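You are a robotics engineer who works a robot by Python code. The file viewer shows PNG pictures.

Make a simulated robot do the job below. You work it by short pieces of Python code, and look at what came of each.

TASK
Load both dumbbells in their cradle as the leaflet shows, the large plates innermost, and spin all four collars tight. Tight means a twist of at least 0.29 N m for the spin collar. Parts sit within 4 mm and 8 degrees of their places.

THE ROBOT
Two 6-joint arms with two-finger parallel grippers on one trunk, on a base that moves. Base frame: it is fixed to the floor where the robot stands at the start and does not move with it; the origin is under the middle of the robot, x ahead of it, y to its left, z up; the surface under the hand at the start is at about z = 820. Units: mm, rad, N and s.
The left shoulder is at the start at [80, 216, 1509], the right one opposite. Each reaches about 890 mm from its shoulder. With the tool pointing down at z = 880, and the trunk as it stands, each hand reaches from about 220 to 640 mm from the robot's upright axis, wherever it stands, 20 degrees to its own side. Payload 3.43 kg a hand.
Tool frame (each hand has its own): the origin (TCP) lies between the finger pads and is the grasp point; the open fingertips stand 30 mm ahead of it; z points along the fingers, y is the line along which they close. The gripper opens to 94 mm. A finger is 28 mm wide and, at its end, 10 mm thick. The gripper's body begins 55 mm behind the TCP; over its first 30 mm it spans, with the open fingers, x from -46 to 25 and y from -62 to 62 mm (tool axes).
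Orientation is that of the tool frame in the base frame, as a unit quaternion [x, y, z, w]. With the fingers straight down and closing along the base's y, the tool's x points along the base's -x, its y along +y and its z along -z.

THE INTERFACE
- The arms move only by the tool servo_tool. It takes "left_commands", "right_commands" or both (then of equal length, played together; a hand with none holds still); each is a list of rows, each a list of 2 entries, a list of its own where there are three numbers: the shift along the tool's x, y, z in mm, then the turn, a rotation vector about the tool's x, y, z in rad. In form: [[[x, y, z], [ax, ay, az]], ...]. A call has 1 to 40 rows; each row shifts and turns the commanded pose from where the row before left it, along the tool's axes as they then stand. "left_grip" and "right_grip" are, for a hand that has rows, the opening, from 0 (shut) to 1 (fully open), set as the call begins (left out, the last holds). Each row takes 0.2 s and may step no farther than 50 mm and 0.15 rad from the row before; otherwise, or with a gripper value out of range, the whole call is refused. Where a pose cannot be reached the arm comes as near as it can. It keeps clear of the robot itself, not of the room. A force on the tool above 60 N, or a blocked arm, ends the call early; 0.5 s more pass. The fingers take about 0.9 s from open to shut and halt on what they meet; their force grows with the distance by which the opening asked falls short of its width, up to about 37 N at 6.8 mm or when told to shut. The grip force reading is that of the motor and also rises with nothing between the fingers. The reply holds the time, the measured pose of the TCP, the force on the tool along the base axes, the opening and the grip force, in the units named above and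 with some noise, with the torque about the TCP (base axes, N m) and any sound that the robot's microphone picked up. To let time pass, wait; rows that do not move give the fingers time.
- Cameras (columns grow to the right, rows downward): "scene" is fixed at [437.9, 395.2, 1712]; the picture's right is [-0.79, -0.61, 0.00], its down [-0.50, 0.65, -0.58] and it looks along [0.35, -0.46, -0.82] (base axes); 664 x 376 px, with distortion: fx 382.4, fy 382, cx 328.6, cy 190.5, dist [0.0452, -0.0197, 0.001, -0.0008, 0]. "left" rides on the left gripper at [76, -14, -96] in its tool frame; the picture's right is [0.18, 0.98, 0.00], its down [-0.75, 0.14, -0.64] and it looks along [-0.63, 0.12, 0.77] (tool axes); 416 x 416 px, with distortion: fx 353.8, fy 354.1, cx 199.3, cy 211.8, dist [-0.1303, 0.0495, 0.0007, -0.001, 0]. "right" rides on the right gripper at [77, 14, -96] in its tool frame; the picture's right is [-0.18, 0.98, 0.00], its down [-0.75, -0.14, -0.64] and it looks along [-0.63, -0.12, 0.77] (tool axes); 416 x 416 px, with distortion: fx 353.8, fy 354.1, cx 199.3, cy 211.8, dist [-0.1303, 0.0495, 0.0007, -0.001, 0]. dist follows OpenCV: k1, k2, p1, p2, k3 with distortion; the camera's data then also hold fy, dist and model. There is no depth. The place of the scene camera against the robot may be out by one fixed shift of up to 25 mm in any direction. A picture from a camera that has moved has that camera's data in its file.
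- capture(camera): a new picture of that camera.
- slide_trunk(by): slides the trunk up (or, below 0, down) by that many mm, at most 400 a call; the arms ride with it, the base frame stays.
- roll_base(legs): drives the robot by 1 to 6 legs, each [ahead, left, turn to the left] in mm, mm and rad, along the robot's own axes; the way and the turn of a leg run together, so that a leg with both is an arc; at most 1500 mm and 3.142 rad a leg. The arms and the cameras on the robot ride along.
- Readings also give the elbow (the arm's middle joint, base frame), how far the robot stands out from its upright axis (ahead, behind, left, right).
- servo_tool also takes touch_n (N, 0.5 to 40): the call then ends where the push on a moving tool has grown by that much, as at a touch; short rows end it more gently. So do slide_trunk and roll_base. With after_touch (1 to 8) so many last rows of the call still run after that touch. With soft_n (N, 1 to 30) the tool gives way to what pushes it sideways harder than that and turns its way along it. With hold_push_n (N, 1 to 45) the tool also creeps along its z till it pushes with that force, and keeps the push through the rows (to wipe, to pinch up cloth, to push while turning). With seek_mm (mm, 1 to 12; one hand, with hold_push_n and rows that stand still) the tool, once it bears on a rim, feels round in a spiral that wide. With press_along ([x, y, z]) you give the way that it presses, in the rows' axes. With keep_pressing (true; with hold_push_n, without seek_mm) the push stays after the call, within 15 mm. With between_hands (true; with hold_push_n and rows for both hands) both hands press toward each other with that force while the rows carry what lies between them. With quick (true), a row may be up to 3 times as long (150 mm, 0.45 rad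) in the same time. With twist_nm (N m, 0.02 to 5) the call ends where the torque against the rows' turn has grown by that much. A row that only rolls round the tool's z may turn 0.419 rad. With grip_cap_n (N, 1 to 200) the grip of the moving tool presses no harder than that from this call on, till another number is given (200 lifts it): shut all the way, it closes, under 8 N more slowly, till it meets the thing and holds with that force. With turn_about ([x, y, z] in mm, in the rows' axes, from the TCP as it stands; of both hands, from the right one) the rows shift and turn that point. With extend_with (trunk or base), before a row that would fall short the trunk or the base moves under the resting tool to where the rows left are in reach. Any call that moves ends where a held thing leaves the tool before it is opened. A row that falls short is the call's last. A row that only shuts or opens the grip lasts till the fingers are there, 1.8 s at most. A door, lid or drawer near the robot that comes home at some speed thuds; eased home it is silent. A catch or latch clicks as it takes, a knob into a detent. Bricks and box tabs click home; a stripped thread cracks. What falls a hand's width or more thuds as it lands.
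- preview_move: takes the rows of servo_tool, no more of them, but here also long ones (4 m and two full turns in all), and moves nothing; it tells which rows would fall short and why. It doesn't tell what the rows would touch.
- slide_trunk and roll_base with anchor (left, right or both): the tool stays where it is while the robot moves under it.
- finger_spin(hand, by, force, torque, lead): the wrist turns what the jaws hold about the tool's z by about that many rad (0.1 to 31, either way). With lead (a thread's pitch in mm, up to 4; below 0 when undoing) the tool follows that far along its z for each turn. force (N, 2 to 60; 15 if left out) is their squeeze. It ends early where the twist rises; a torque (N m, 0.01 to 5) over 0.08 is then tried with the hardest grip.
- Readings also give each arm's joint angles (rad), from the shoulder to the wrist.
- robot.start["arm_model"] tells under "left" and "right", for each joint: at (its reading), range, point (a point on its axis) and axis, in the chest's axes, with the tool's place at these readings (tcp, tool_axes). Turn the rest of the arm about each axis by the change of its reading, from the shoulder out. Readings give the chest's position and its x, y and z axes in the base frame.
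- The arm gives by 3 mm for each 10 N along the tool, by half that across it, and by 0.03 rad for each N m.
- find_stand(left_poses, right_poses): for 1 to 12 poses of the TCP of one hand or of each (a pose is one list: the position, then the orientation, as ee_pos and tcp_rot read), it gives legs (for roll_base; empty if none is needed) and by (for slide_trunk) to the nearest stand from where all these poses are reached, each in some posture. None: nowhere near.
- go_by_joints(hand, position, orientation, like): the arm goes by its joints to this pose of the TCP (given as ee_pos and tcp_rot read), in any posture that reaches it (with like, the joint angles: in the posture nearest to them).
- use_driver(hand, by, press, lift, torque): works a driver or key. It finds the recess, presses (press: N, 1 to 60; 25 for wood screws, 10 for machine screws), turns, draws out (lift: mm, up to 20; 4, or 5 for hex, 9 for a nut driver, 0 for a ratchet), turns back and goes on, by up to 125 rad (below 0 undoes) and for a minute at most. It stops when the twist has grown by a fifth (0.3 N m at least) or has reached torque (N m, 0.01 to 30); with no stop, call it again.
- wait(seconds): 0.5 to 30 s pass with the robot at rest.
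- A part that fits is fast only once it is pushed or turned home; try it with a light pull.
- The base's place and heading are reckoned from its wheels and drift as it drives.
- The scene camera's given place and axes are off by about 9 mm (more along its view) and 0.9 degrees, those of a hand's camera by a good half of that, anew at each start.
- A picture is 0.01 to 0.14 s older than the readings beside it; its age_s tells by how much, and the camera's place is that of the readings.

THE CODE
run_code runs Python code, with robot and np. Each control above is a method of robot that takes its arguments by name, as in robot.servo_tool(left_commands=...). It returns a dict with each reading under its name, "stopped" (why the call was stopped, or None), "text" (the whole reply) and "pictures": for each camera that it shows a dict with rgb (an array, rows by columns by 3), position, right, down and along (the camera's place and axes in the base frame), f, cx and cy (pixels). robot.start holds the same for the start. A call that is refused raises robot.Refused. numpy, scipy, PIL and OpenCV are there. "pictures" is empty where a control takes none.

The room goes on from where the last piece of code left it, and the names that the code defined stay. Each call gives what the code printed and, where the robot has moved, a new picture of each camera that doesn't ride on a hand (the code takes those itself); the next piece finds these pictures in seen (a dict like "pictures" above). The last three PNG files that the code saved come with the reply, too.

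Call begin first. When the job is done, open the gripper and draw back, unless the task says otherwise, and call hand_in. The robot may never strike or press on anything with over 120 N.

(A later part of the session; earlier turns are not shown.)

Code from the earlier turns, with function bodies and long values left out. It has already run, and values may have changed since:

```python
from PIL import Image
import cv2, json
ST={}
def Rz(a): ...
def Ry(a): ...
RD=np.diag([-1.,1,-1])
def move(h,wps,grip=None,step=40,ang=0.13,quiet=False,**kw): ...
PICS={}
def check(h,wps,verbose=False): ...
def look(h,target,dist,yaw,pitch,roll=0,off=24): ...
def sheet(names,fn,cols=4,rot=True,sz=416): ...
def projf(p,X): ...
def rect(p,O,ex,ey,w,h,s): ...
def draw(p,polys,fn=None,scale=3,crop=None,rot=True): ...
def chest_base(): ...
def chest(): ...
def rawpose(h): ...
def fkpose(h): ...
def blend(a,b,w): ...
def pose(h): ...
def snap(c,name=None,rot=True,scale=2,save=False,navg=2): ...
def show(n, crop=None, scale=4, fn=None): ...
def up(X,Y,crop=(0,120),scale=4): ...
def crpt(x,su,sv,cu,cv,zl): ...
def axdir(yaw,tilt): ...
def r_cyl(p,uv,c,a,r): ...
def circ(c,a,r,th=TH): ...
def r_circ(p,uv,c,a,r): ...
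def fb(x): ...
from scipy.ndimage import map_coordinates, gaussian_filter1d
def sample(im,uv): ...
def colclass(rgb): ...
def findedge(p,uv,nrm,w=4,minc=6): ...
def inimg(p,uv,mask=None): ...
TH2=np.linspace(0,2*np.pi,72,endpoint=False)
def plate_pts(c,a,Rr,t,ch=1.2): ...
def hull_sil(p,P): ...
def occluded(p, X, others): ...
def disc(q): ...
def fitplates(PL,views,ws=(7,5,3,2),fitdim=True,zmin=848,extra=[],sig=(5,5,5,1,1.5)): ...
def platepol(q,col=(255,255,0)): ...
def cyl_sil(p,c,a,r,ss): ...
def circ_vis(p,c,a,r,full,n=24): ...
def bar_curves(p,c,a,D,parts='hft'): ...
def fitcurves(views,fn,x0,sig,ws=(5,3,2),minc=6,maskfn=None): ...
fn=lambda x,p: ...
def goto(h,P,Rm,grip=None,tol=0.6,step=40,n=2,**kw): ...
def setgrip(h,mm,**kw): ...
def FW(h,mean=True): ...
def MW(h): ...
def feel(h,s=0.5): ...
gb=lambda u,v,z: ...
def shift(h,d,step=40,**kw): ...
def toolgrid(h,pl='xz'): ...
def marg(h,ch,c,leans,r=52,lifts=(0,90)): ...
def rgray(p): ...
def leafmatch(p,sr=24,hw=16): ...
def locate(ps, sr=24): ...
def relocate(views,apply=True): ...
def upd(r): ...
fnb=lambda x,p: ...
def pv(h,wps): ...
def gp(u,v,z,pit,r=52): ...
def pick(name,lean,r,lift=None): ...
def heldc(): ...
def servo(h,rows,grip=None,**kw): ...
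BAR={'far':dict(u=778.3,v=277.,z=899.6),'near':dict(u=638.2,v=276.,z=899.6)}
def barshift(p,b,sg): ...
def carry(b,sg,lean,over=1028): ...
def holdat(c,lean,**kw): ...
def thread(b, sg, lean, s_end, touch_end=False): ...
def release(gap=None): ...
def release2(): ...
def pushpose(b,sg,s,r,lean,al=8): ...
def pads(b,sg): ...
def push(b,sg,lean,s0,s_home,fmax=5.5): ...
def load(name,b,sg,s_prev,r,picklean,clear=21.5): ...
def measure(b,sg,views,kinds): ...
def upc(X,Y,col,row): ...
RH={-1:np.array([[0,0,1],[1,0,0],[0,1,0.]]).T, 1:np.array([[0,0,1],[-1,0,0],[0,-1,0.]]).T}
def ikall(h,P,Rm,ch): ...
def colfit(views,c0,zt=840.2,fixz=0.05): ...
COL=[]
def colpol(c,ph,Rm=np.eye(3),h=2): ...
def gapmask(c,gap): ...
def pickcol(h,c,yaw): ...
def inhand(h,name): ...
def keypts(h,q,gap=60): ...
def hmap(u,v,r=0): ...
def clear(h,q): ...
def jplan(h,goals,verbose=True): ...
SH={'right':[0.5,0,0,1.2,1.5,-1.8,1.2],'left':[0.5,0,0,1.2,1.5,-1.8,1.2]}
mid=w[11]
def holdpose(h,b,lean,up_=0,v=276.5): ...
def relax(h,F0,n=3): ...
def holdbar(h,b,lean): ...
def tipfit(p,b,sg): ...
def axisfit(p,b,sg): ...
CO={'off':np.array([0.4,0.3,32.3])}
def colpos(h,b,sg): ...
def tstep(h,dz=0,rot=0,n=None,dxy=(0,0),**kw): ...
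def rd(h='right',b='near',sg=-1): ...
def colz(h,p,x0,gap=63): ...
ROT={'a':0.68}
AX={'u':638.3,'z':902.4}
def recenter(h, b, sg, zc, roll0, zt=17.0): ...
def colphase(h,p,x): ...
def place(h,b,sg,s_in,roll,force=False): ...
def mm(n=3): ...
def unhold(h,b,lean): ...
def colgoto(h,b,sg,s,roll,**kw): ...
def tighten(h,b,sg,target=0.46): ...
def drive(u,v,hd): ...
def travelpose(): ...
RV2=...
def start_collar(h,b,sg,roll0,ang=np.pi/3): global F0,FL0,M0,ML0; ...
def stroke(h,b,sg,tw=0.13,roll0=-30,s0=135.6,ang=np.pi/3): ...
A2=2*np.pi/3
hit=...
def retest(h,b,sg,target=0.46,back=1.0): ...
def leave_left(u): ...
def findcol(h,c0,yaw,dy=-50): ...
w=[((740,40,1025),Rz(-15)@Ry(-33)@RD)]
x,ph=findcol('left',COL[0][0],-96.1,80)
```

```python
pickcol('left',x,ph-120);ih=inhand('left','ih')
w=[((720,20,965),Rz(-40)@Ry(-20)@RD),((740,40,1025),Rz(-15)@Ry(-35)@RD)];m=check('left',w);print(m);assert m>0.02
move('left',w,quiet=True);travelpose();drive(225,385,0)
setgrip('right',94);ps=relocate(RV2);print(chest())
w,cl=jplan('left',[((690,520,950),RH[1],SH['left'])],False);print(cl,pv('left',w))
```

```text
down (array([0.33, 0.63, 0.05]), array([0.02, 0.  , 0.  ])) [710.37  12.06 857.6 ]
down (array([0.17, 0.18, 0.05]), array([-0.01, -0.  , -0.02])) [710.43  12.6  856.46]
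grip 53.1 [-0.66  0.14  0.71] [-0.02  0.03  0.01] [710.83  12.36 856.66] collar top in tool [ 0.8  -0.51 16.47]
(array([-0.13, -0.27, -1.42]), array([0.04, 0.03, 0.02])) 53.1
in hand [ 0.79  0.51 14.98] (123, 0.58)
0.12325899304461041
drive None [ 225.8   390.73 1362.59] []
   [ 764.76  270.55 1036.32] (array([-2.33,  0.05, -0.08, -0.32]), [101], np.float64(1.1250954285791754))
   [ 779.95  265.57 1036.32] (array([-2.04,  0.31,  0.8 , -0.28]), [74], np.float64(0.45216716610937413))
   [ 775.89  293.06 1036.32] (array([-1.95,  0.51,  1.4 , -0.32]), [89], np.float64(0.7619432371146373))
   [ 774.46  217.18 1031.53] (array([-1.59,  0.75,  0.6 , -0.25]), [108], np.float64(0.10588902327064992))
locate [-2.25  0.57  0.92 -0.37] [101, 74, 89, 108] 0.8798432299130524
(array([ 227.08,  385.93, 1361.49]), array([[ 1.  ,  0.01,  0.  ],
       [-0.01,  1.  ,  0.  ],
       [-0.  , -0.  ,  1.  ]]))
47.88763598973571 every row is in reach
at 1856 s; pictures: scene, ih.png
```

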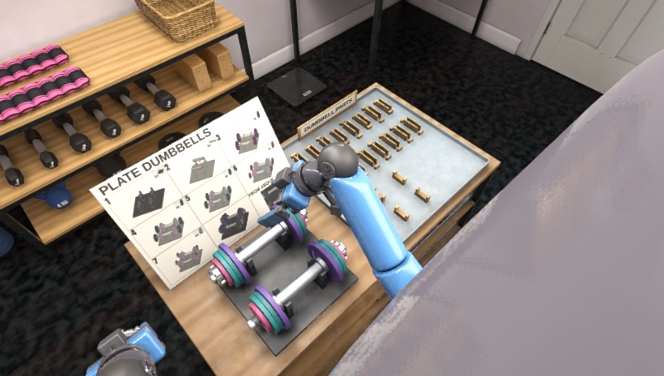

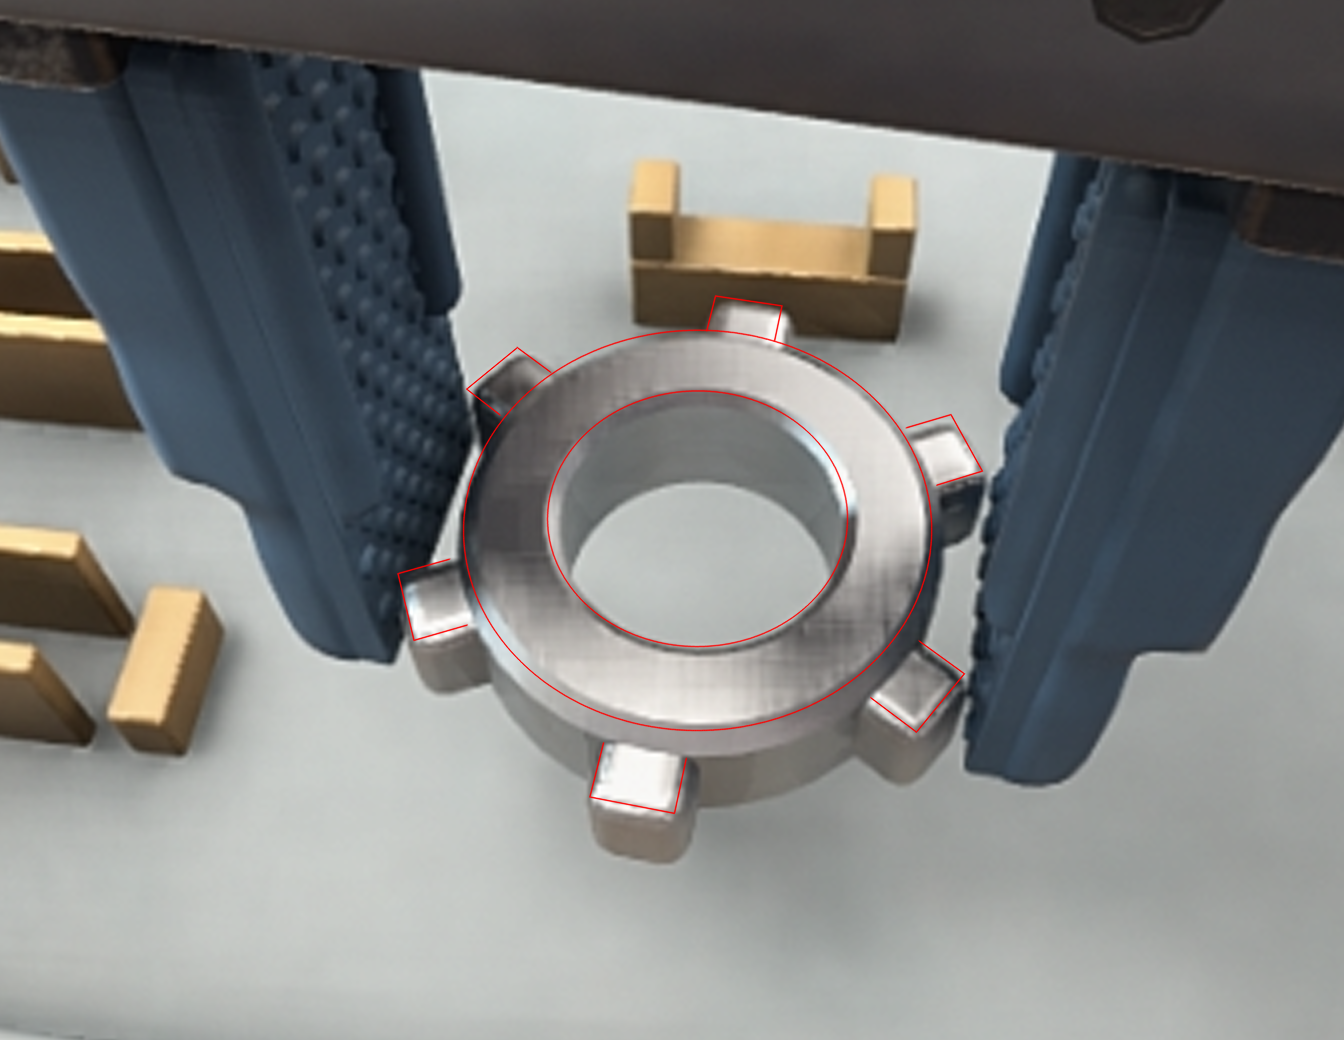

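```python
move('left',w)
ok=None
for lean in(25,30,35,40):
    w=[(np.array([690,250,1020.]),Ry(-36)@Rz(60)@RD),holdpose('right','near',lean,95),holdpose('right','near',lean,0)]
    m=check('right',w);t=pv('right',w);print(lean,m,t)
    if m>0.03 and t.startswith('every'): ok=lean;break
assert ok
LN=ok;move('right',w[:1],quiet=True);holdbar('right','near',LN)
w=[((638,490,925),RH[1]),((638,470,912),RH[1])];print(check('left',w),pv('left',w))
move('left',w,quiet=True);goto('left',(638,459,902.4),RH[1],step=5,touch_n=3);print(feel('left'))
p=snap('left','ih');p['mask']=gapmask('left',53.3);print(axisfit(p,'near',1));CO['off']=np.array([0.1,-0.1,32.7]);print(colpos('left','near',1));draw(p,[],'a.png',2,(0,0,416,290),rot=False);
```

```text
left at [689.13 520.45 948.09] err [-0.87  0.45 -1.91] deg [ 0.11 -0.25 -0.13] F [-0.3, 0.6, -1.3] gap 53.1
25 0.06372328454281462 every row is in reach
hold gap 27.9 (array([ 2.97, -0.55,  1.15]), array([-0.02,  0.03,  0.03]))
relaxed [0.07 0.16 1.56] [ 0.04  0.13 -0.01]
0.13905574870590298 every row is in reach
(array([ 0.14, -0.11, -1.98]), array([ 0.08,  0.02, -0.04]))
(array([638.86, 901.34]), (67, 0.45))
[150.3  638.19 902.29]
at 1878 s; pictures: scene, a.png
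```

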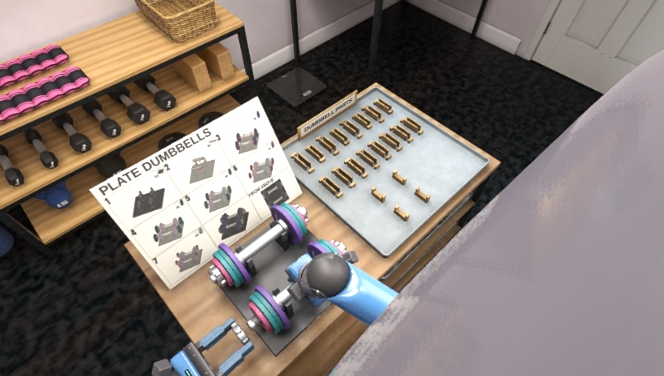

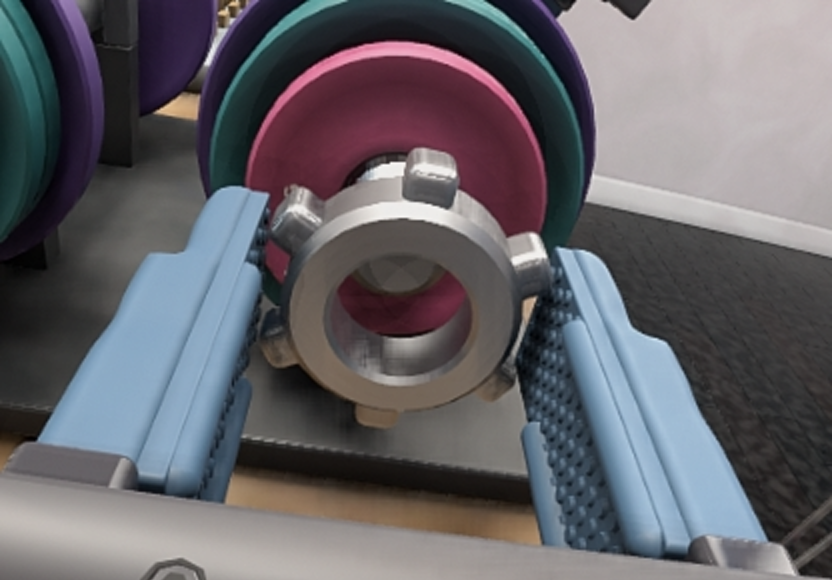

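```python
print(pv('left',[(None,RH[1]@Rz(-60)),(None,RH[1]@Rz(62))]))
AX.update(u=639.1,z=901.9)
s0,pull=start_collar('left','near',1,-60,A2);print(s0,pull);p=snap('left','ih');draw(p,[],'a.png',2,(0,0,416,290),rot=False);
```

```text
every row is in reach
[143.44 639.59 902.16] F [0.05 0.17 0.03] M [-0.02  0.01  0.04] other M [-0.1   0.04  0.  ] q7 2.421 gap 53.1
[142.29 638.91 902.21] F [ 0.23 -0.29  0.35] M [ 0.01 -0.06  0.03] other M [0.04 0.01 0.05] q7 2.421 gap 53.1
[140.46 639.21 901.42] F [ 0.09 -0.06  0.53] M [0.02 0.02 0.04] other M [0.   0.03 0.05] q7 2.419 gap 53.1
[139.44 639.18 900.99] F [-0.21 -0.2  -0.09] M [ 0.   -0.01 -0.02] other M [ 0.02 -0.02  0.01] q7 2.419 gap 53.1
[138.39 639.74 901.64] F [ 0.25  0.27 -0.17] M [-0.04  0.03  0.  ] other M [-0.03  0.    0.  ] q7 2.421 gap 53.1
[135.55 639.17 901.93] F [0.57 1.14 3.06] M [ 0.   -0.02  0.  ] other M [0.35 0.01 0.31] q7 2.419 gap 53.1
[135.54 639.51 901.91] F [0.12 3.55 3.68] M [-0.    0.02  0.04] other M [-0.04 -0.03 -0.01] q7 2.421 gap 53.1
[133.88 638.67 902.21] F [0.27 4.2  3.7 ] M [-0.05  0.05  0.02] other M [-0.14 -0.06 -0.08] q7 0.328 gap 53.1
[134.24 638.01 901.9 ] F [ 0.31 -3.27 -0.9 ] M [-0.11  0.03  0.  ] other M [-0.03 -0.08 -0.02] q7 0.33 gap 53.1
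[134.31 638.5  901.99] F [-1.62 -1.78  3.12] M [-0.06  0.04  0.04] other M [-0.16 -0.08 -0.1 ] q7 0.328 gap 53.1
135.53986765824055 3.2673139017440227
at 1897 s; pictures: scene, a.png
```

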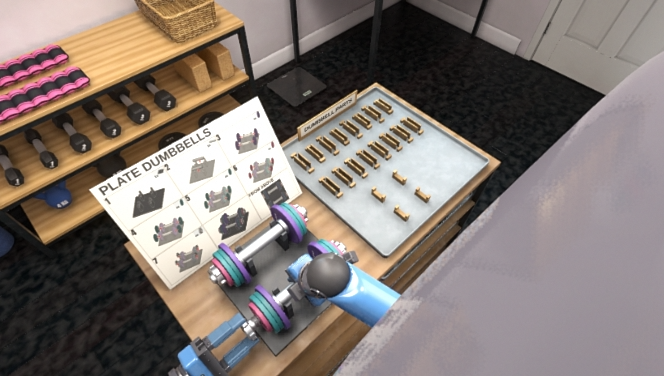

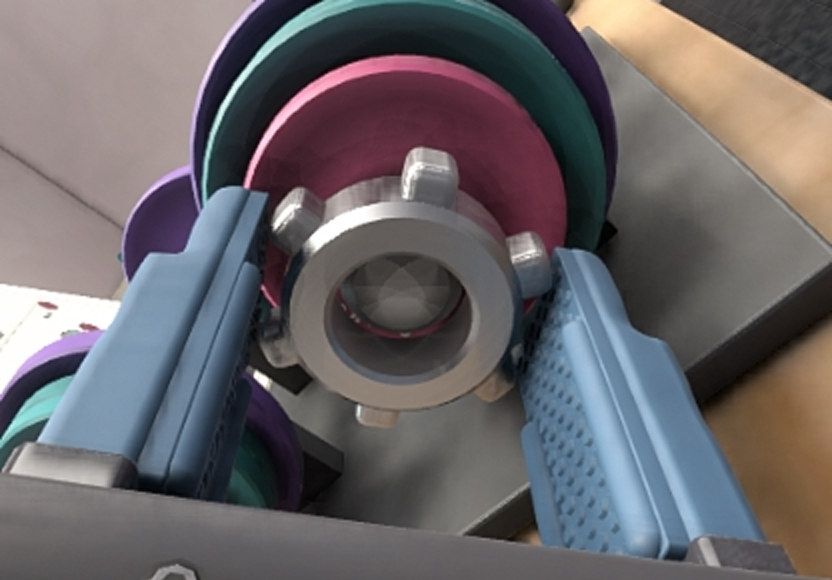

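```python
AX.update(u=638.8,z=902.2)
setgrip('left',63);tstep('left',0,-A2,n=8);snap('left','i1')
hit=False
for i in range(13):
    if stroke('left','near',1,roll0=-60,s0=136.8,ang=A2): hit=True;break
snap('left','i2');sheet(['i1','i2'],'a.png',2,rot=False,sz=700);print(hit)
```

```text
turns 0.67 s 132.8 gap 53.3 [133.94 639.29 901.7 ] F [1.81 2.24 1.36] Mv 0.02 da -2.10
turns 1.00 s 130.8 gap 53.4 [130.76 638.87 901.63] F [-0.72 -0.04  1.54] Mv -0.04 da -2.10
turns 1.34 s 128.8 gap 53.4 [130.22 638.79 901.6 ] F [1.92 1.45 1.51] Mv -0.04 da -2.10
turns 1.67 s 126.8 gap 53.1 [127.15 637.9  901.98] F [-1.5  -0.7   1.66] Mv 0.00 da -2.10
turns 2.00 s 124.8 gap 53.3 [125.72 639.54 901.86] F [3.29 0.54 1.83] Mv 0.06 da -2.10
turns 2.34 s 122.8 gap 53.0 [124.05 638.87 901.68] F [-0.16  2.06  1.49] Mv 0.00 da -2.09
turns 2.67 s 120.8 gap 53.2 [120.86 638.94 902.77] F [-3.88  0.09  3.3 ] Mv 0.04 da -2.09
turns 3.00 s 118.8 gap 53.3 [119.45 638.06 901.94] F [-1.   -0.16  1.7 ] Mv -0.02 da -2.10
turns 3.34 s 116.8 gap 53.2 [116.55 638.33 901.87] F [1.21 1.74 1.4 ] Mv -0.03 da -2.09
turns 3.67 s 114.8 gap 53.4 [115.31 638.64 901.07] F [-0.41  3.63  3.79] Mv 0.00 da -2.10
turns 4.01 s 112.8 gap 53.5 [112.29 639.36 901.39] F [1.13 1.86 1.51] Mv -0.03 da -2.10
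STOPPED: stopped in row 4 (left hand): the torque grew by the amount asked; the commanded pose
turns 4.03 s 112.6 gap 53.1 [113.07 638.92 901.67] F [-0.38 -0.34  2.48] Mv -0.16 da -0.14
True
at 1999 s; pictures: scene, a.png
```

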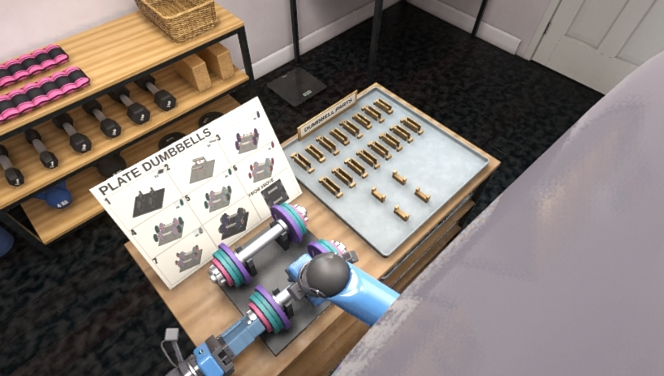

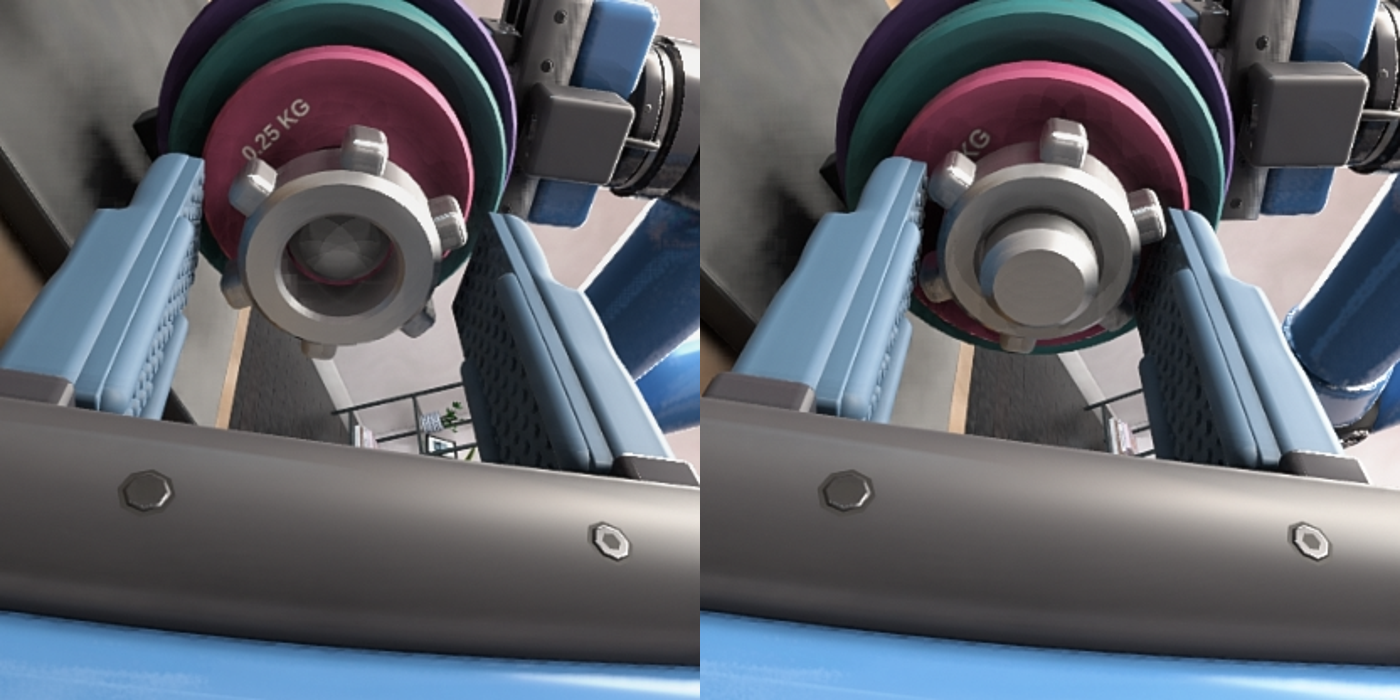

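```python
tighten('left','near',1);print('retest');retest('left','near',1,back=0.3)
```

```text
q7 2.297 twist -0.04 other 0.01 F [-0.53  0.25  1.36] gap 53.5
q7 2.285 twist 0.14 other 0.09 F [-0.48  0.11  1.84] gap 53.5
q7 2.269 twist 0.31 other 0.24 F [-0.24  0.29  1.63] gap 53.4
q7 2.246 twist 0.38 other 0.30 F [-0.09  0.3   1.3 ] gap 53.4
q7 2.232 twist 0.40 other 0.25 F [0.07 0.22 1.42] gap 53.4
q7 2.218 twist 0.40 other 0.27 F [0.29 0.27 1.4 ] gap 53.4
q7 2.206 twist 0.47 other 0.37 F [0.25 0.33 1.27] gap 53.4
regrip
q7 2.192 twist 0.00 other -0.05 F [0.07 0.03 1.2 ] gap 53.3
q7 2.183 twist 0.16 other 0.10 F [0.   0.15 1.31] gap 53.3
q7 2.178 twist 0.22 other 0.13 F [0.28 0.19 0.94] gap 53.3
q7 2.173 twist 0.33 other 0.24 F [0.33 0.18 0.22] gap 53.3
q7 2.155 twist 0.30 other 0.21 F [-0.45  0.28  0.77] gap 53.3
q7 2.142 twist 0.24 other 0.10 F [-1.44 -1.53  1.27] gap 53.3
q7 2.135 twist 0.34 other 0.20 F [-1.92 -1.76  0.64] gap 53.3
q7 2.121 twist 0.34 other 0.16 F [-0.07 -0.03  0.89] gap 53.3
q7 2.112 twist 0.43 other 0.25 F [-3.16  0.48  2.23] gap 53.3
q7 2.098 twist 0.45 other 0.29 F [-2.    1.99  0.81] gap 53.3
q7 2.091 twist 0.45 other 0.31 F [-2.06  2.06  1.68] gap 53.3
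q7 2.073 twist 0.54 other 0.35 F [-1.66  1.96  0.84] gap 53.3
retest
q7 2.063 twist 0.06 [0.07 0.08 0.01 0.08 0.07] other 0.09 F [ 0.06 -0.01  0.77]
q7 2.058 twist 0.20 [0.27 0.19 0.14 0.2  0.19] other 0.21 F [0.23 0.03 0.96]
q7 2.056 twist 0.29 [0.31 0.32 0.29 0.28 0.24] other 0.26 F [-1.59  1.88  0.1 ]
q7 2.047 twist 0.37 [0.41 0.42 0.34 0.37 0.32] other 0.38 F [0.06 0.03 0.17]
q7 2.039 twist 0.37 [0.45 0.35 0.4  0.38 0.27] other 0.37 F [0.39 0.19 1.02]
q7 2.032 twist 0.36 [0.41 0.41 0.31 0.38 0.3 ] other 0.35 F [-1.51  1.99  1.34]
q7 2.023 twist 0.34 [0.33 0.37 0.48 0.26 0.26] other 0.36 F [0.53 0.01 1.03]
at 2066 s; pictures: scene
```

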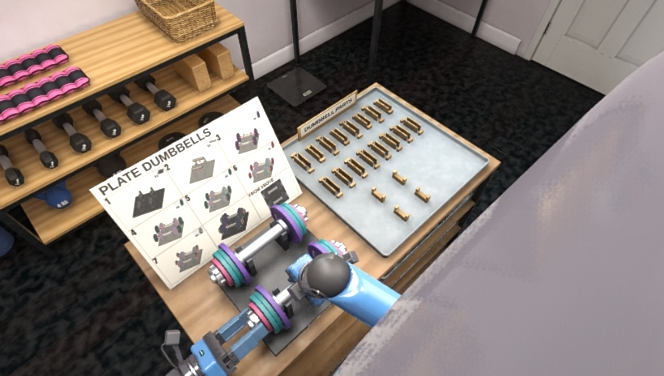

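```python
p3=snap('left','i3',navg=3);pr=snap('right','i4',save=True)
def facerect(p,b,sg,s):
    B=BAR[b];return rect(p,np.array([AX['u']+sg*45,B['v']+sg*s,AX['z']+45]),np.array([-sg*1.,0,0]),np.array([0,0,-1.]),90,90,6)[0]
rows_=[np.hstack([facerect(PICS[n],'near',1,s) for n in('i1','i2','i3')]) for s in(112.3,137)]
Image.fromarray(np.vstack(rows_)).save('a.png');print([PICS[n]['q'][6] for n in('i1','i2','i3')])
```

```text
[2.424, 2.29, 2.004]
at 2066 s; pictures: i4.png, a.png
```

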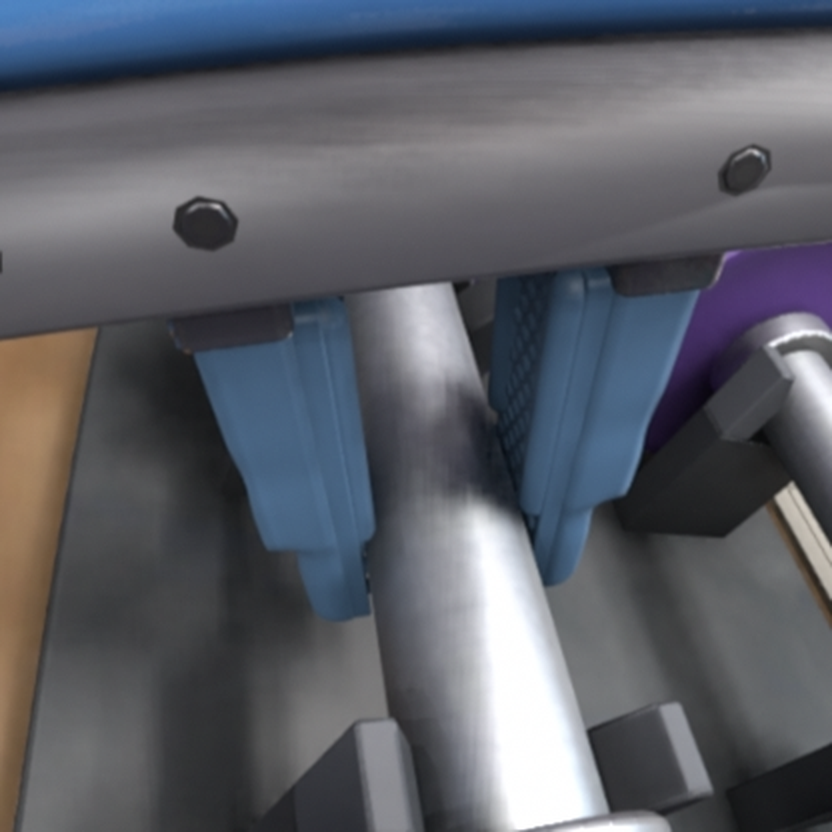

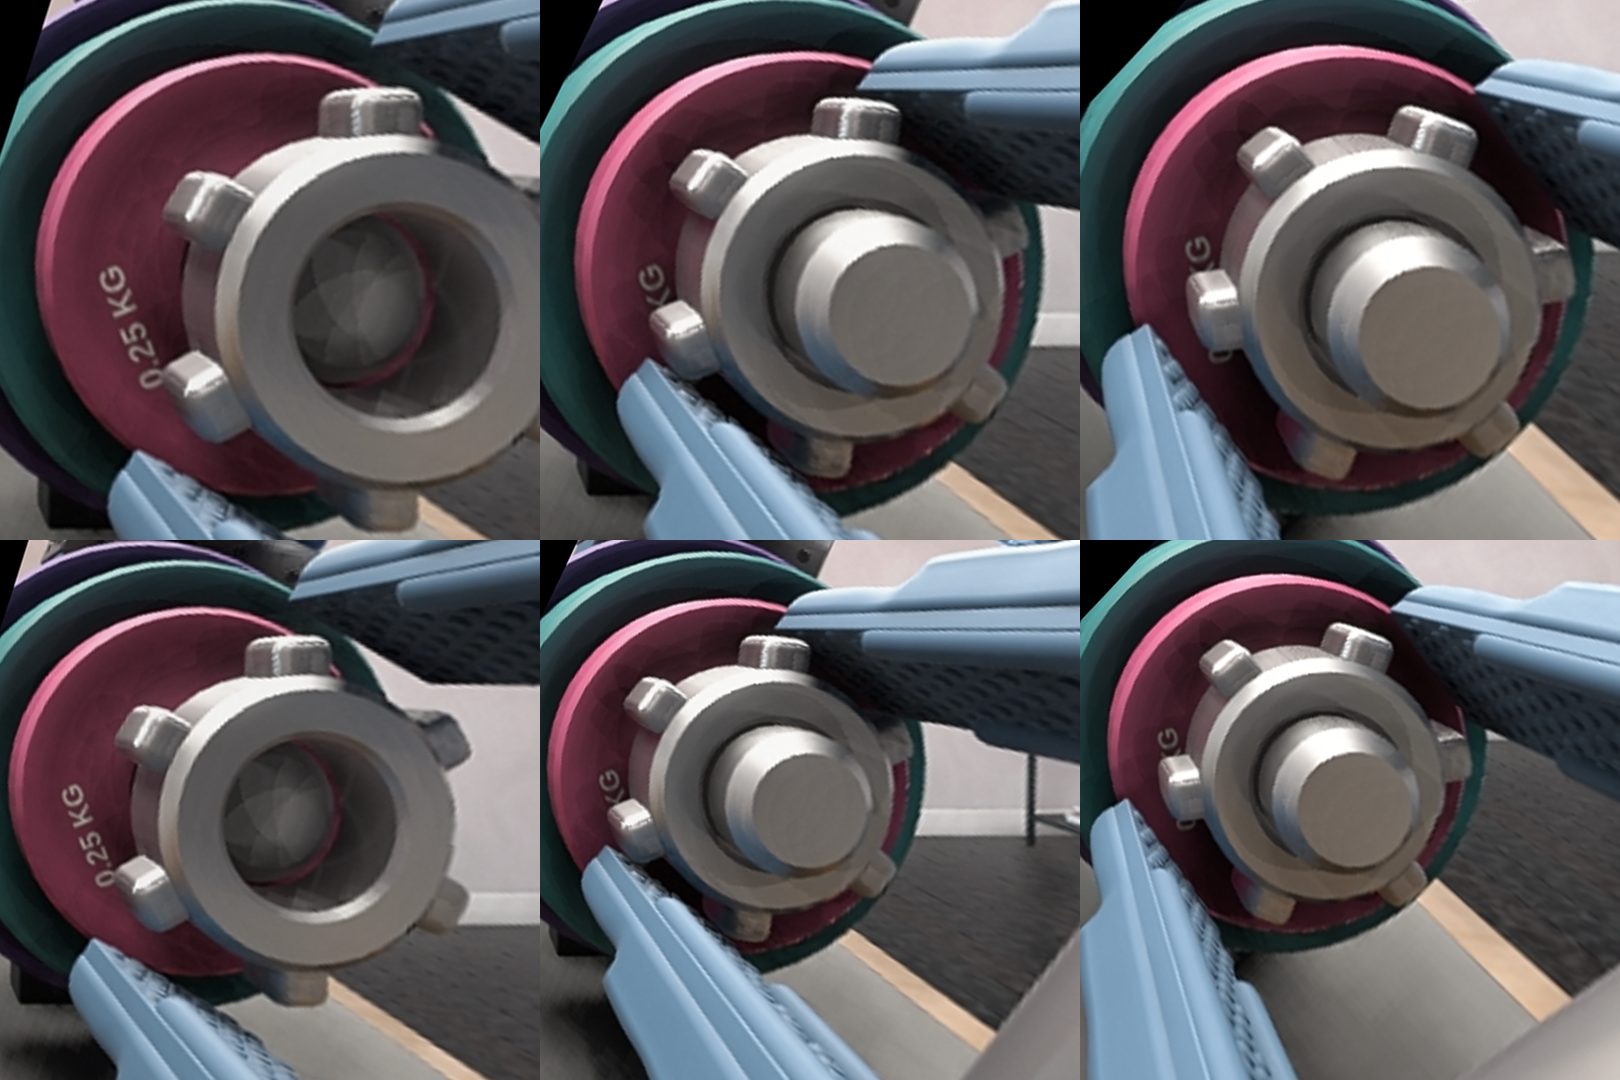

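```python
def polar(p,sg,s,r0,r1,cen):
    th=np.radians(np.arange(0,360,0.25));rs=np.linspace(r0,r1,16);T,Rr=np.meshgrid(th,rs)
    X=np.c_[cen[0]-sg*Rr.ravel()*np.sin(T.ravel())*1.0,np.full(T.size,cen[1]+sg*s),cen[2]+Rr.ravel()*np.cos(T.ravel())]
    uv=projf(p,X);return sample(p['rgb'],uv).reshape(T.shape+(3,))
def twistcheck(h,b,sg,das=(0.012,0.012,0.012,0.012)):
    o=0 if h=='right' else 6
    pa=snap(h,navg=3);Z0=mm(3);setgrip(h,0);tot=0
    for da in das:
        tstep(h,0,da,n=1);tot+=da;m0=MW(h)[1]-Z0[o+4];A=np.array([mm(1)-Z0 for k in range(2)]);print('twist %.2f'%(m0*sg),A[:,o+4]*sg)
        if m0*sg>0.55 or (A[:,o+4]*sg).mean()>0.5: break
    setgrip(h,63);tstep(h,0,-tot,n=1);pb=snap(h,navg=3)
    pb2=dict(pb)
    cen=(AX['u'],BAR[b]['v'],AX['z']);ims=[]
    for p in(pa,pb):
        ims.append(cv2.resize(np.ascontiguousarray(p['rgb'][20:230,90:310]),None,fx=4,fy=4,interpolation=cv2.INTER_CUBIC))
    mix=np.dstack([ims[0][...,1],ims[1][...,1],ims[1][...,1]])
    Image.fromarray(np.hstack([ims[1],np.clip(mix*1.5,0,255).astype(np.uint8)])).save('a.png');print('hand turned',np.degrees(tot));return pa,pb
pa,pb=twistcheck('left','near',1)
```

```text
twist 0.20 [0.23 0.18]
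twist 0.47 [0.44 0.43]
twist 0.68 [0.59 0.66]
hand turned 2.0626480624709638
at 2074 s; pictures: scene, a.png
```

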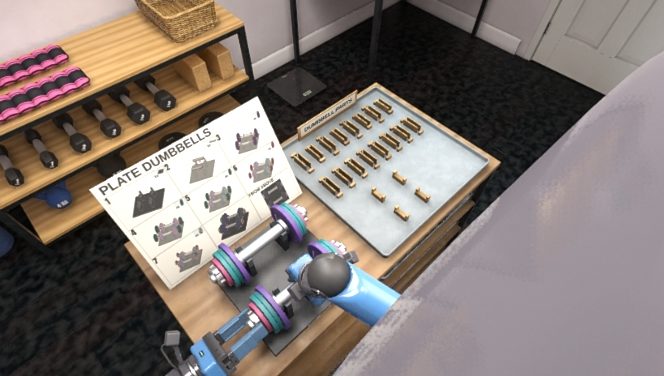

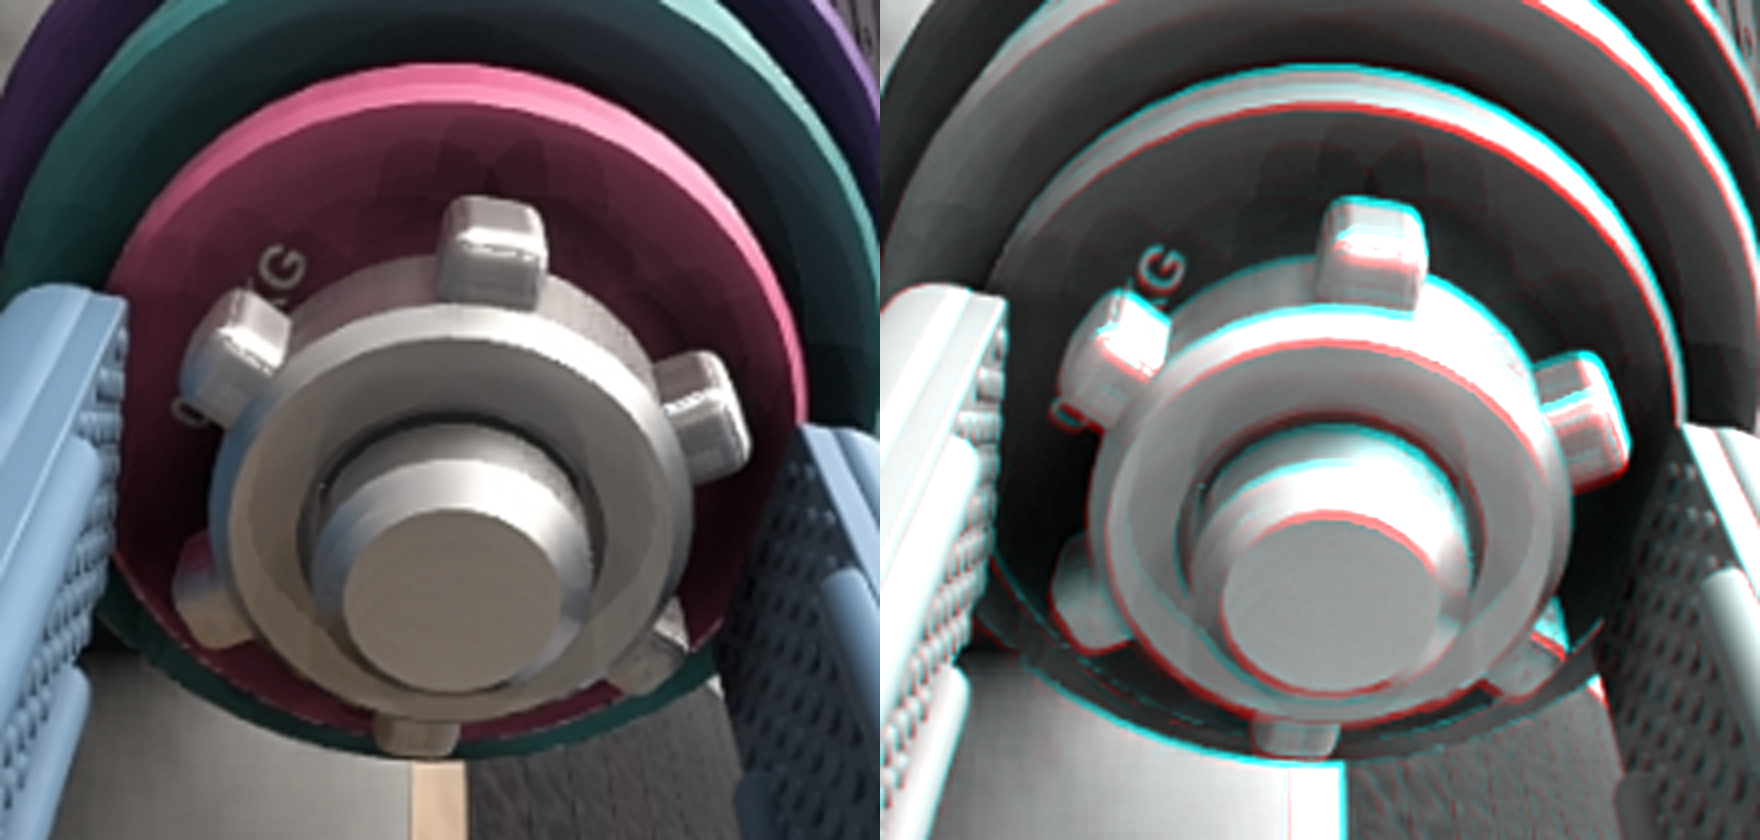

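```python
tstep('left',-25,n=3);move('left',[((638,475,915),RH[1]),((660,505,940),RH[1])],quiet=True,step=25)
w,cl=jplan('left',[((700,chest()[0][1]+200,1035),Ry(-38)@RD,None)],False);t=pv('left',w);print(cl,t);assert cl>15 and t.startswith('every')
move('left',w,grip=1,quiet=True)
unhold('right','near',LN);move('right',[((690,250,1020.),Ry(-36)@Rz(60)@RD),((700,150,1035),Ry(-38)@RD)],quiet=True);setgrip('right',94)
names=[]
for i,(h,P,pit,yaw) in enumerate([('left',(735,375,1015),24,0),('left',(615,375,1005),30,0),('right',(735,185,1015),24,0),('right',(615,185,1005),30,0)]):
    if i==2: move('left',[((700,590,1035),Ry(-38)@RD)],quiet=True)
    w=[(P,Rz(yaw)@Ry(-pit)@RD)];m=check(h,w);print(m)
    if m>0.01: move(h,w,quiet=True);upd(robot.wait(seconds=0.5));snap(h,'f%d'%i);names.append('f%d'%i)
sheet(names,'a.png',2,sz=800)
```

```text
42.61834824936568 every row is in reach
0.10486221317090028
0.09920675870475293
0.08994270644783953
0.021867089658539562
at 2099 s; pictures: scene, a.png
```

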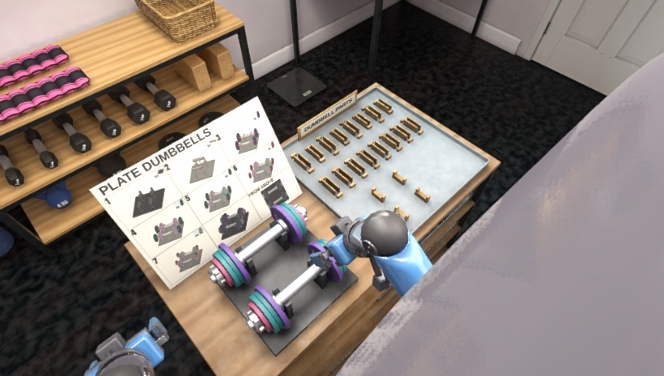

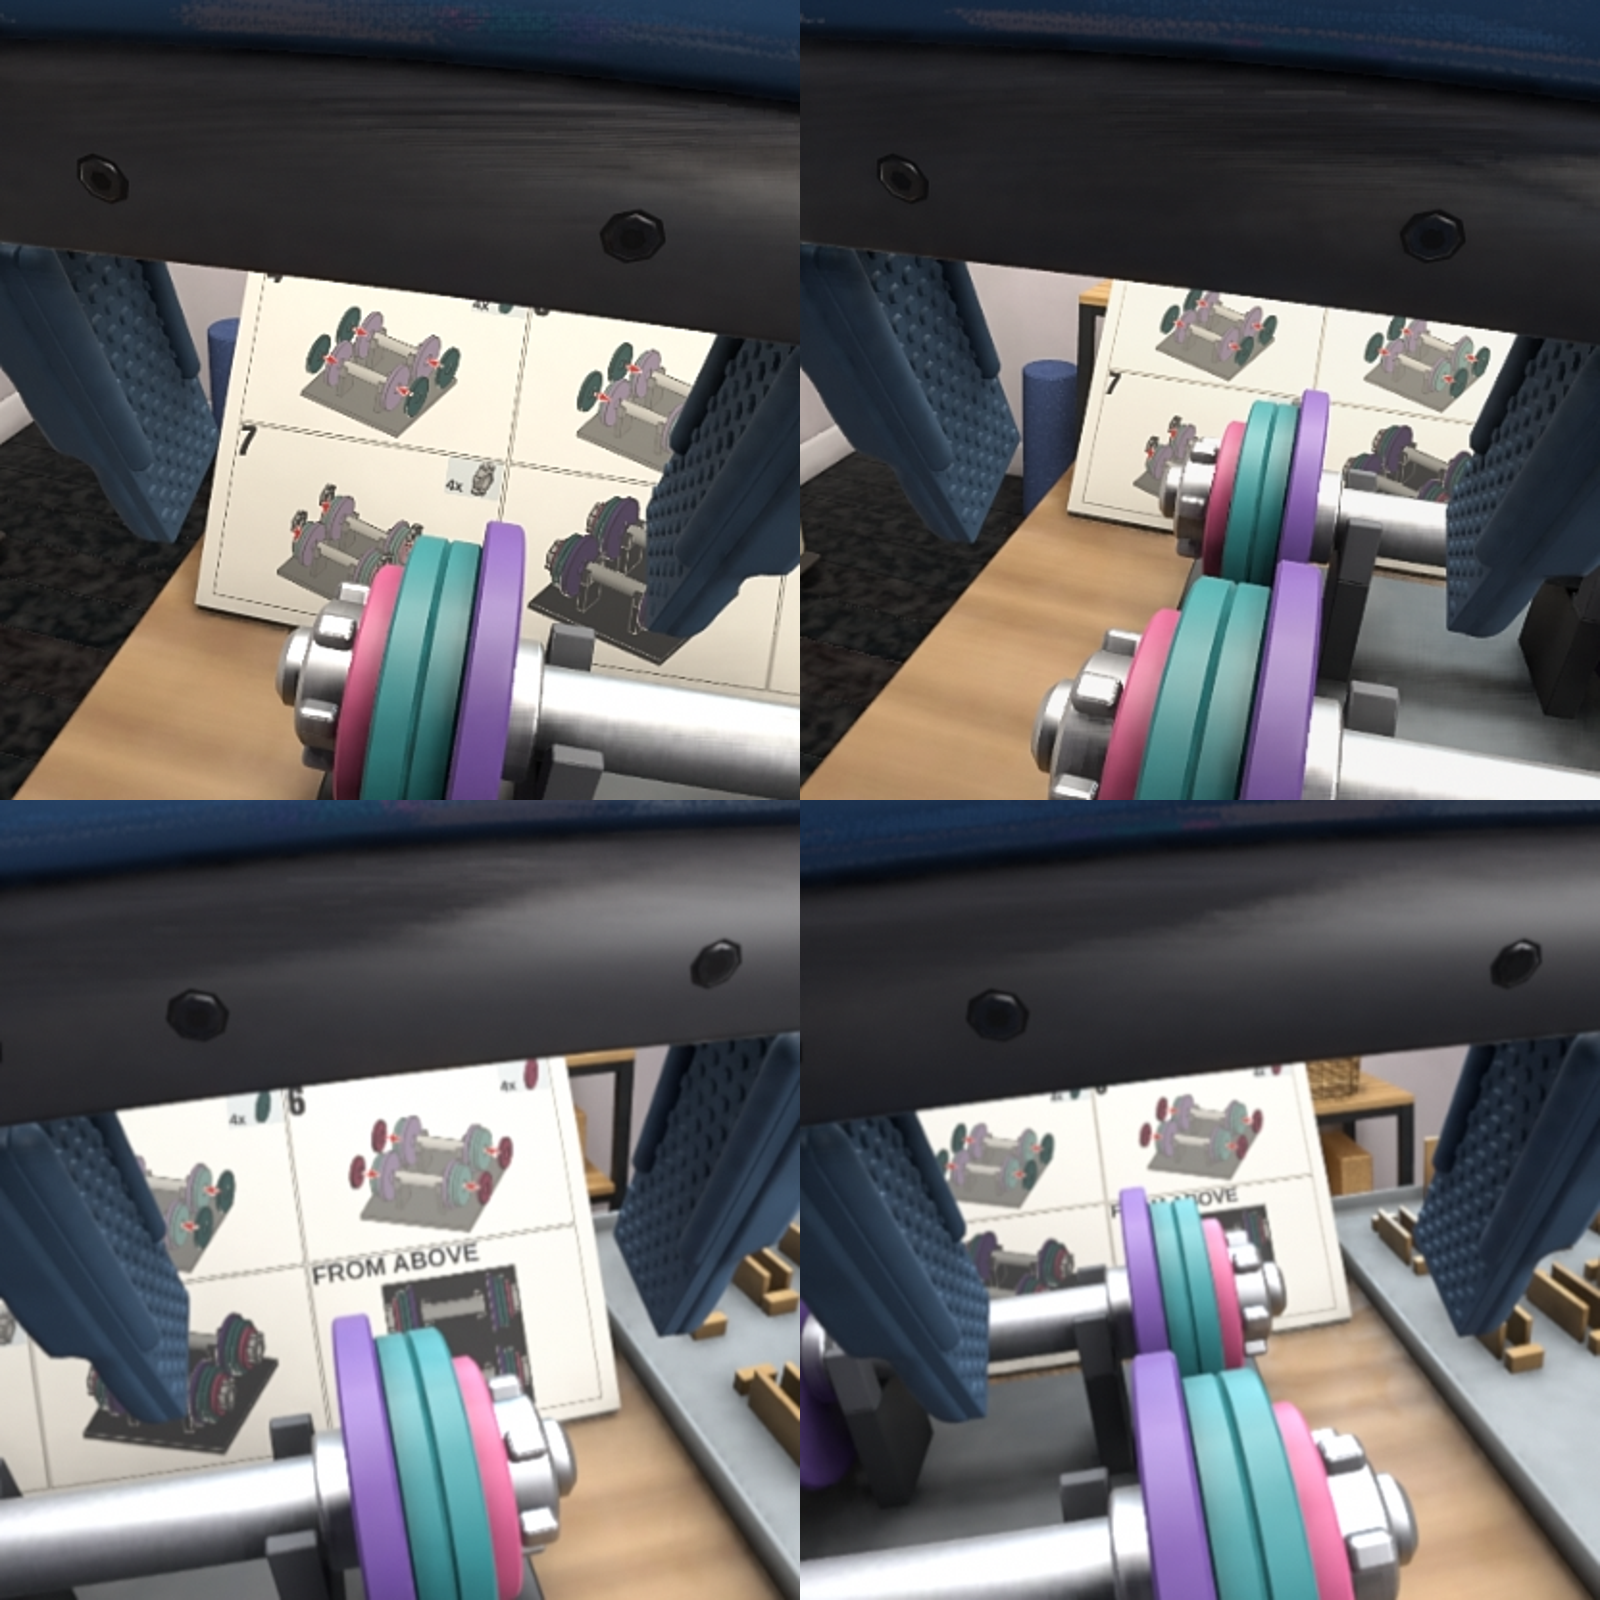

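```python
move('right',[((660,185,1025),Ry(-36)@RD)],quiet=True);travelpose();drive(198,161,0);drive(195,161,14)
RV3=[('right',v) for v in[((900,200,930),290,0,38,0),((900,170,930),290,-20,38,0),((910,300,930),290,20,38,0),((900,260,930),290,35,40,0)]]
move('left',[((660,560,1035),Ry(-38)@RD)],quiet=True)
ps=relocate(RV3);print(chest())
move('right',[((740,60,1030),Ry(-36)@RD)],quiet=True)
w,cl=jplan('right',[((680,-130,990),Ry(-33)@RD,None),(mid[0]+[20,0,65],mid[1],None),((690,50,948),RH[-1],SH['right'])],False);t=pv('right',w);print(cl,t)
```

```text
drive None [ 200.16  162.6  1360.87] []
drive None [ 196.16  158.93 1360.97] []
   [ 764.76  220.55 1036.32] (array([ 1.77, -2.23, -0.13, -0.06]), [94], np.float64(2.3946227723644538))
   [ 779.95  235.57 1036.32] (array([ 1.98, -2.  , -0.58,  0.03]), [64], np.float64(0.13411699935622098))
   [ 775.89  273.06 1036.32] (array([ 2.05, -3.39, -0.16,  0.07]), [102], np.float64(1.4270171874462996))
   [ 774.46  197.18 1031.53] (array([ 1.37, -2.27,  0.15,  0.13]), [110], np.float64(0.40345124353843836))
locate [ 1.72 -2.32 -0.11  0.04] [94, 64, 102, 110] 1.5144381121293824
(array([ 192.61,  160.65, 1361.4 ]), array([[ 0.97, -0.24,  0.  ],
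       [ 0.24,  0.97,  0.  ],
       [-0.  , -0.  ,  1.  ]]))
42.651505881801086 every row is in reach
at 2115 s; pictures: scene
```

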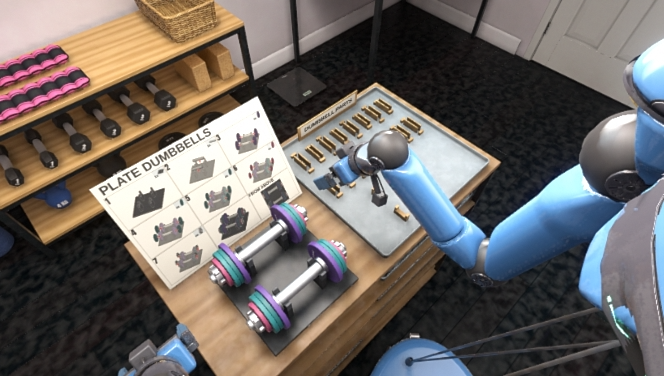

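```python
move('right',w,grip=66/94,quiet=True)
w=[(np.array([730,340,1030.]),Ry(-30)@Rz(-75)@RD),holdpose('left','far',25,95),holdpose('left','far',25,0)];m=check('left',w);print(m,pv('left',w));assert m>0.005
move('left',w[:1],quiet=True);holdbar('left','far',25)
move('right',[((778,75,930),RH[-1]),((778,100,915),RH[-1])],quiet=True);goto('right',(778.2,112,903),RH[-1],step=5,touch_n=3)
def lobephase(h,b,sg):
    p=snap(h,'lp');p['mask']=gapmask(h,66);x,_=axisfit(p,b,sg);B=BAR[b];best=[]
    c=np.array([x[0],B['v']+sg*128.3,x[1]+0.3])
    xx,info=fitcurves([p],lambda y,p:[circ(np.array([y[0],c[1],y[1]]),np.array([0,1.,0]),20.7,TH2)],[c[0],c[2]],[1,1],ws=(3,2),minc=4);c[0],c[2]=xx
    g=p['rgb'].astype(np.float32);gm=np.linalg.norm(np.dstack([cv2.Sobel(g,-1,1,0),cv2.Sobel(g,-1,0,1)]),axis=2);gm=cv2.GaussianBlur(gm,(0,0),0.8)
    for ph in np.arange(-30,30,0.5):
        pts=[]
        for P,_ in colpol(c,ph,RH[sg],-2)[2:]:
            pts+=[P[i]+(P[i+1]-P[i])*t for i in range(3) for t in np.linspace(0,1,6)]
        uv=projf(p,pts);ok=inimg(p,uv);best.append((map_coordinates(gm,[uv[ok,1],uv[ok,0]],order=1).mean(),ph))
    ph=max(best)[1];print('axis',x,'collar',xx,'phase',ph);draw(p,colpol(c,ph,RH[sg],-2),'a.png',3,(40,0,376,290),rot=False);return ph,xx
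ph,xx=lobephase('right','far',-1)
```

```text
0.24777178157615398 every row is in reach
hold gap 27.7 (array([1.94, 0.22, 2.78]), array([0.  , 0.05, 0.01]))
relaxed [0.34 0.75 1.66] [-0.04  0.1   0.03]
axis [779.12 901.66] collar [779.2  901.89] phase -29.0
at 2141 s; pictures: scene, a.png
```

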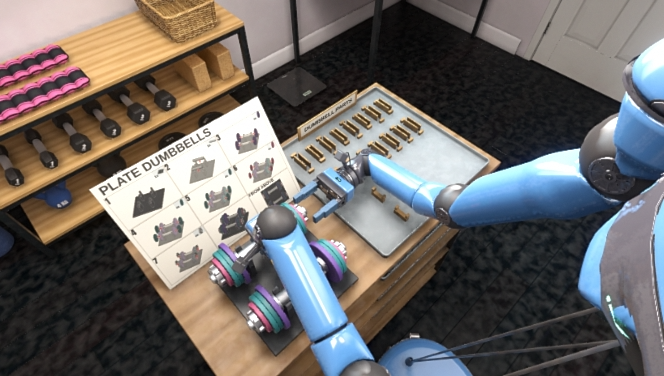

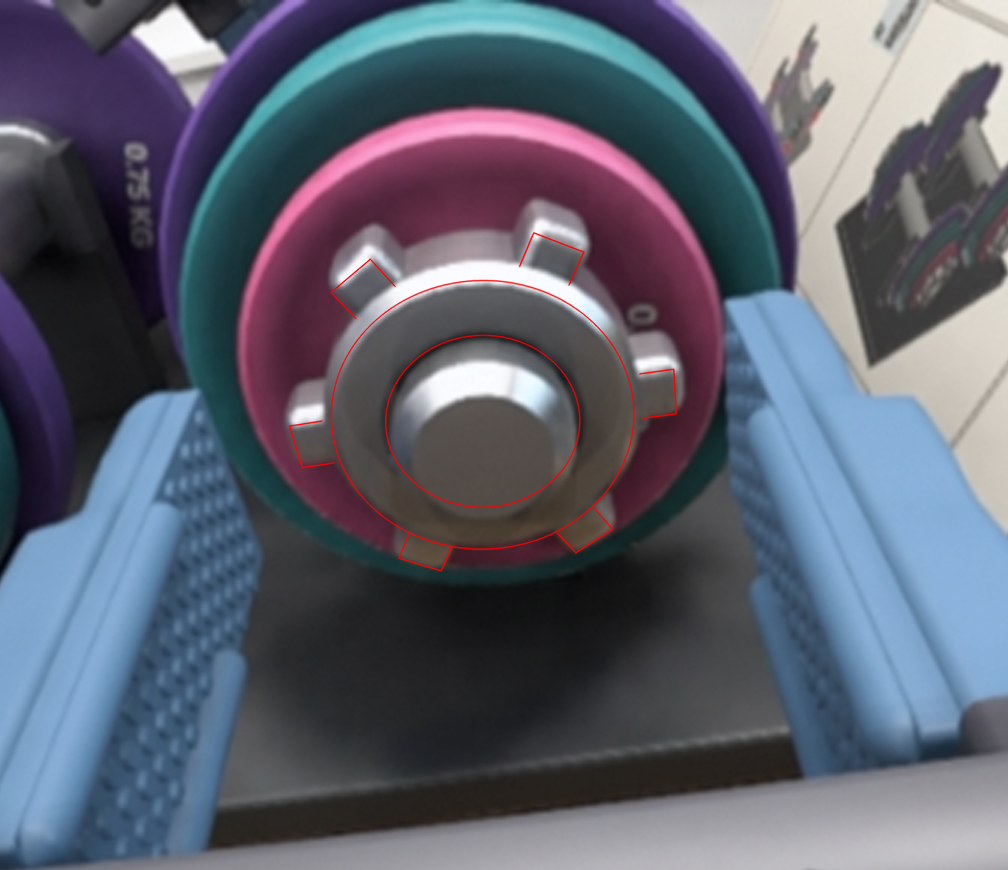

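```python
import inspect
print(pose('right'),pose('left'))
print(ph,xx,AX,BAR)
```

```text
(array([777.66, 111.75, 903.95]), array([[-0.  ,  1.  ,  0.  ],
       [-0.01, -0.  ,  1.  ],
       [ 1.  ,  0.  ,  0.01]])) (array([772.93, 276.85, 913.78]), array([[ 0.  ,  0.91,  0.42],
       [ 1.  , -0.  , -0.  ],
       [-0.  ,  0.42, -0.91]]))
-29.0 [779.2  901.89] {'u': 638.8, 'z': 902.2} {'far': {'u': 777.9, 'v': 277.5, 'z': 899.6}, 'near': {'u': 638.0, 'v': 276.7, 'z': 899.6}}
at 2141 s; pictures: none, as the robot has not moved
```

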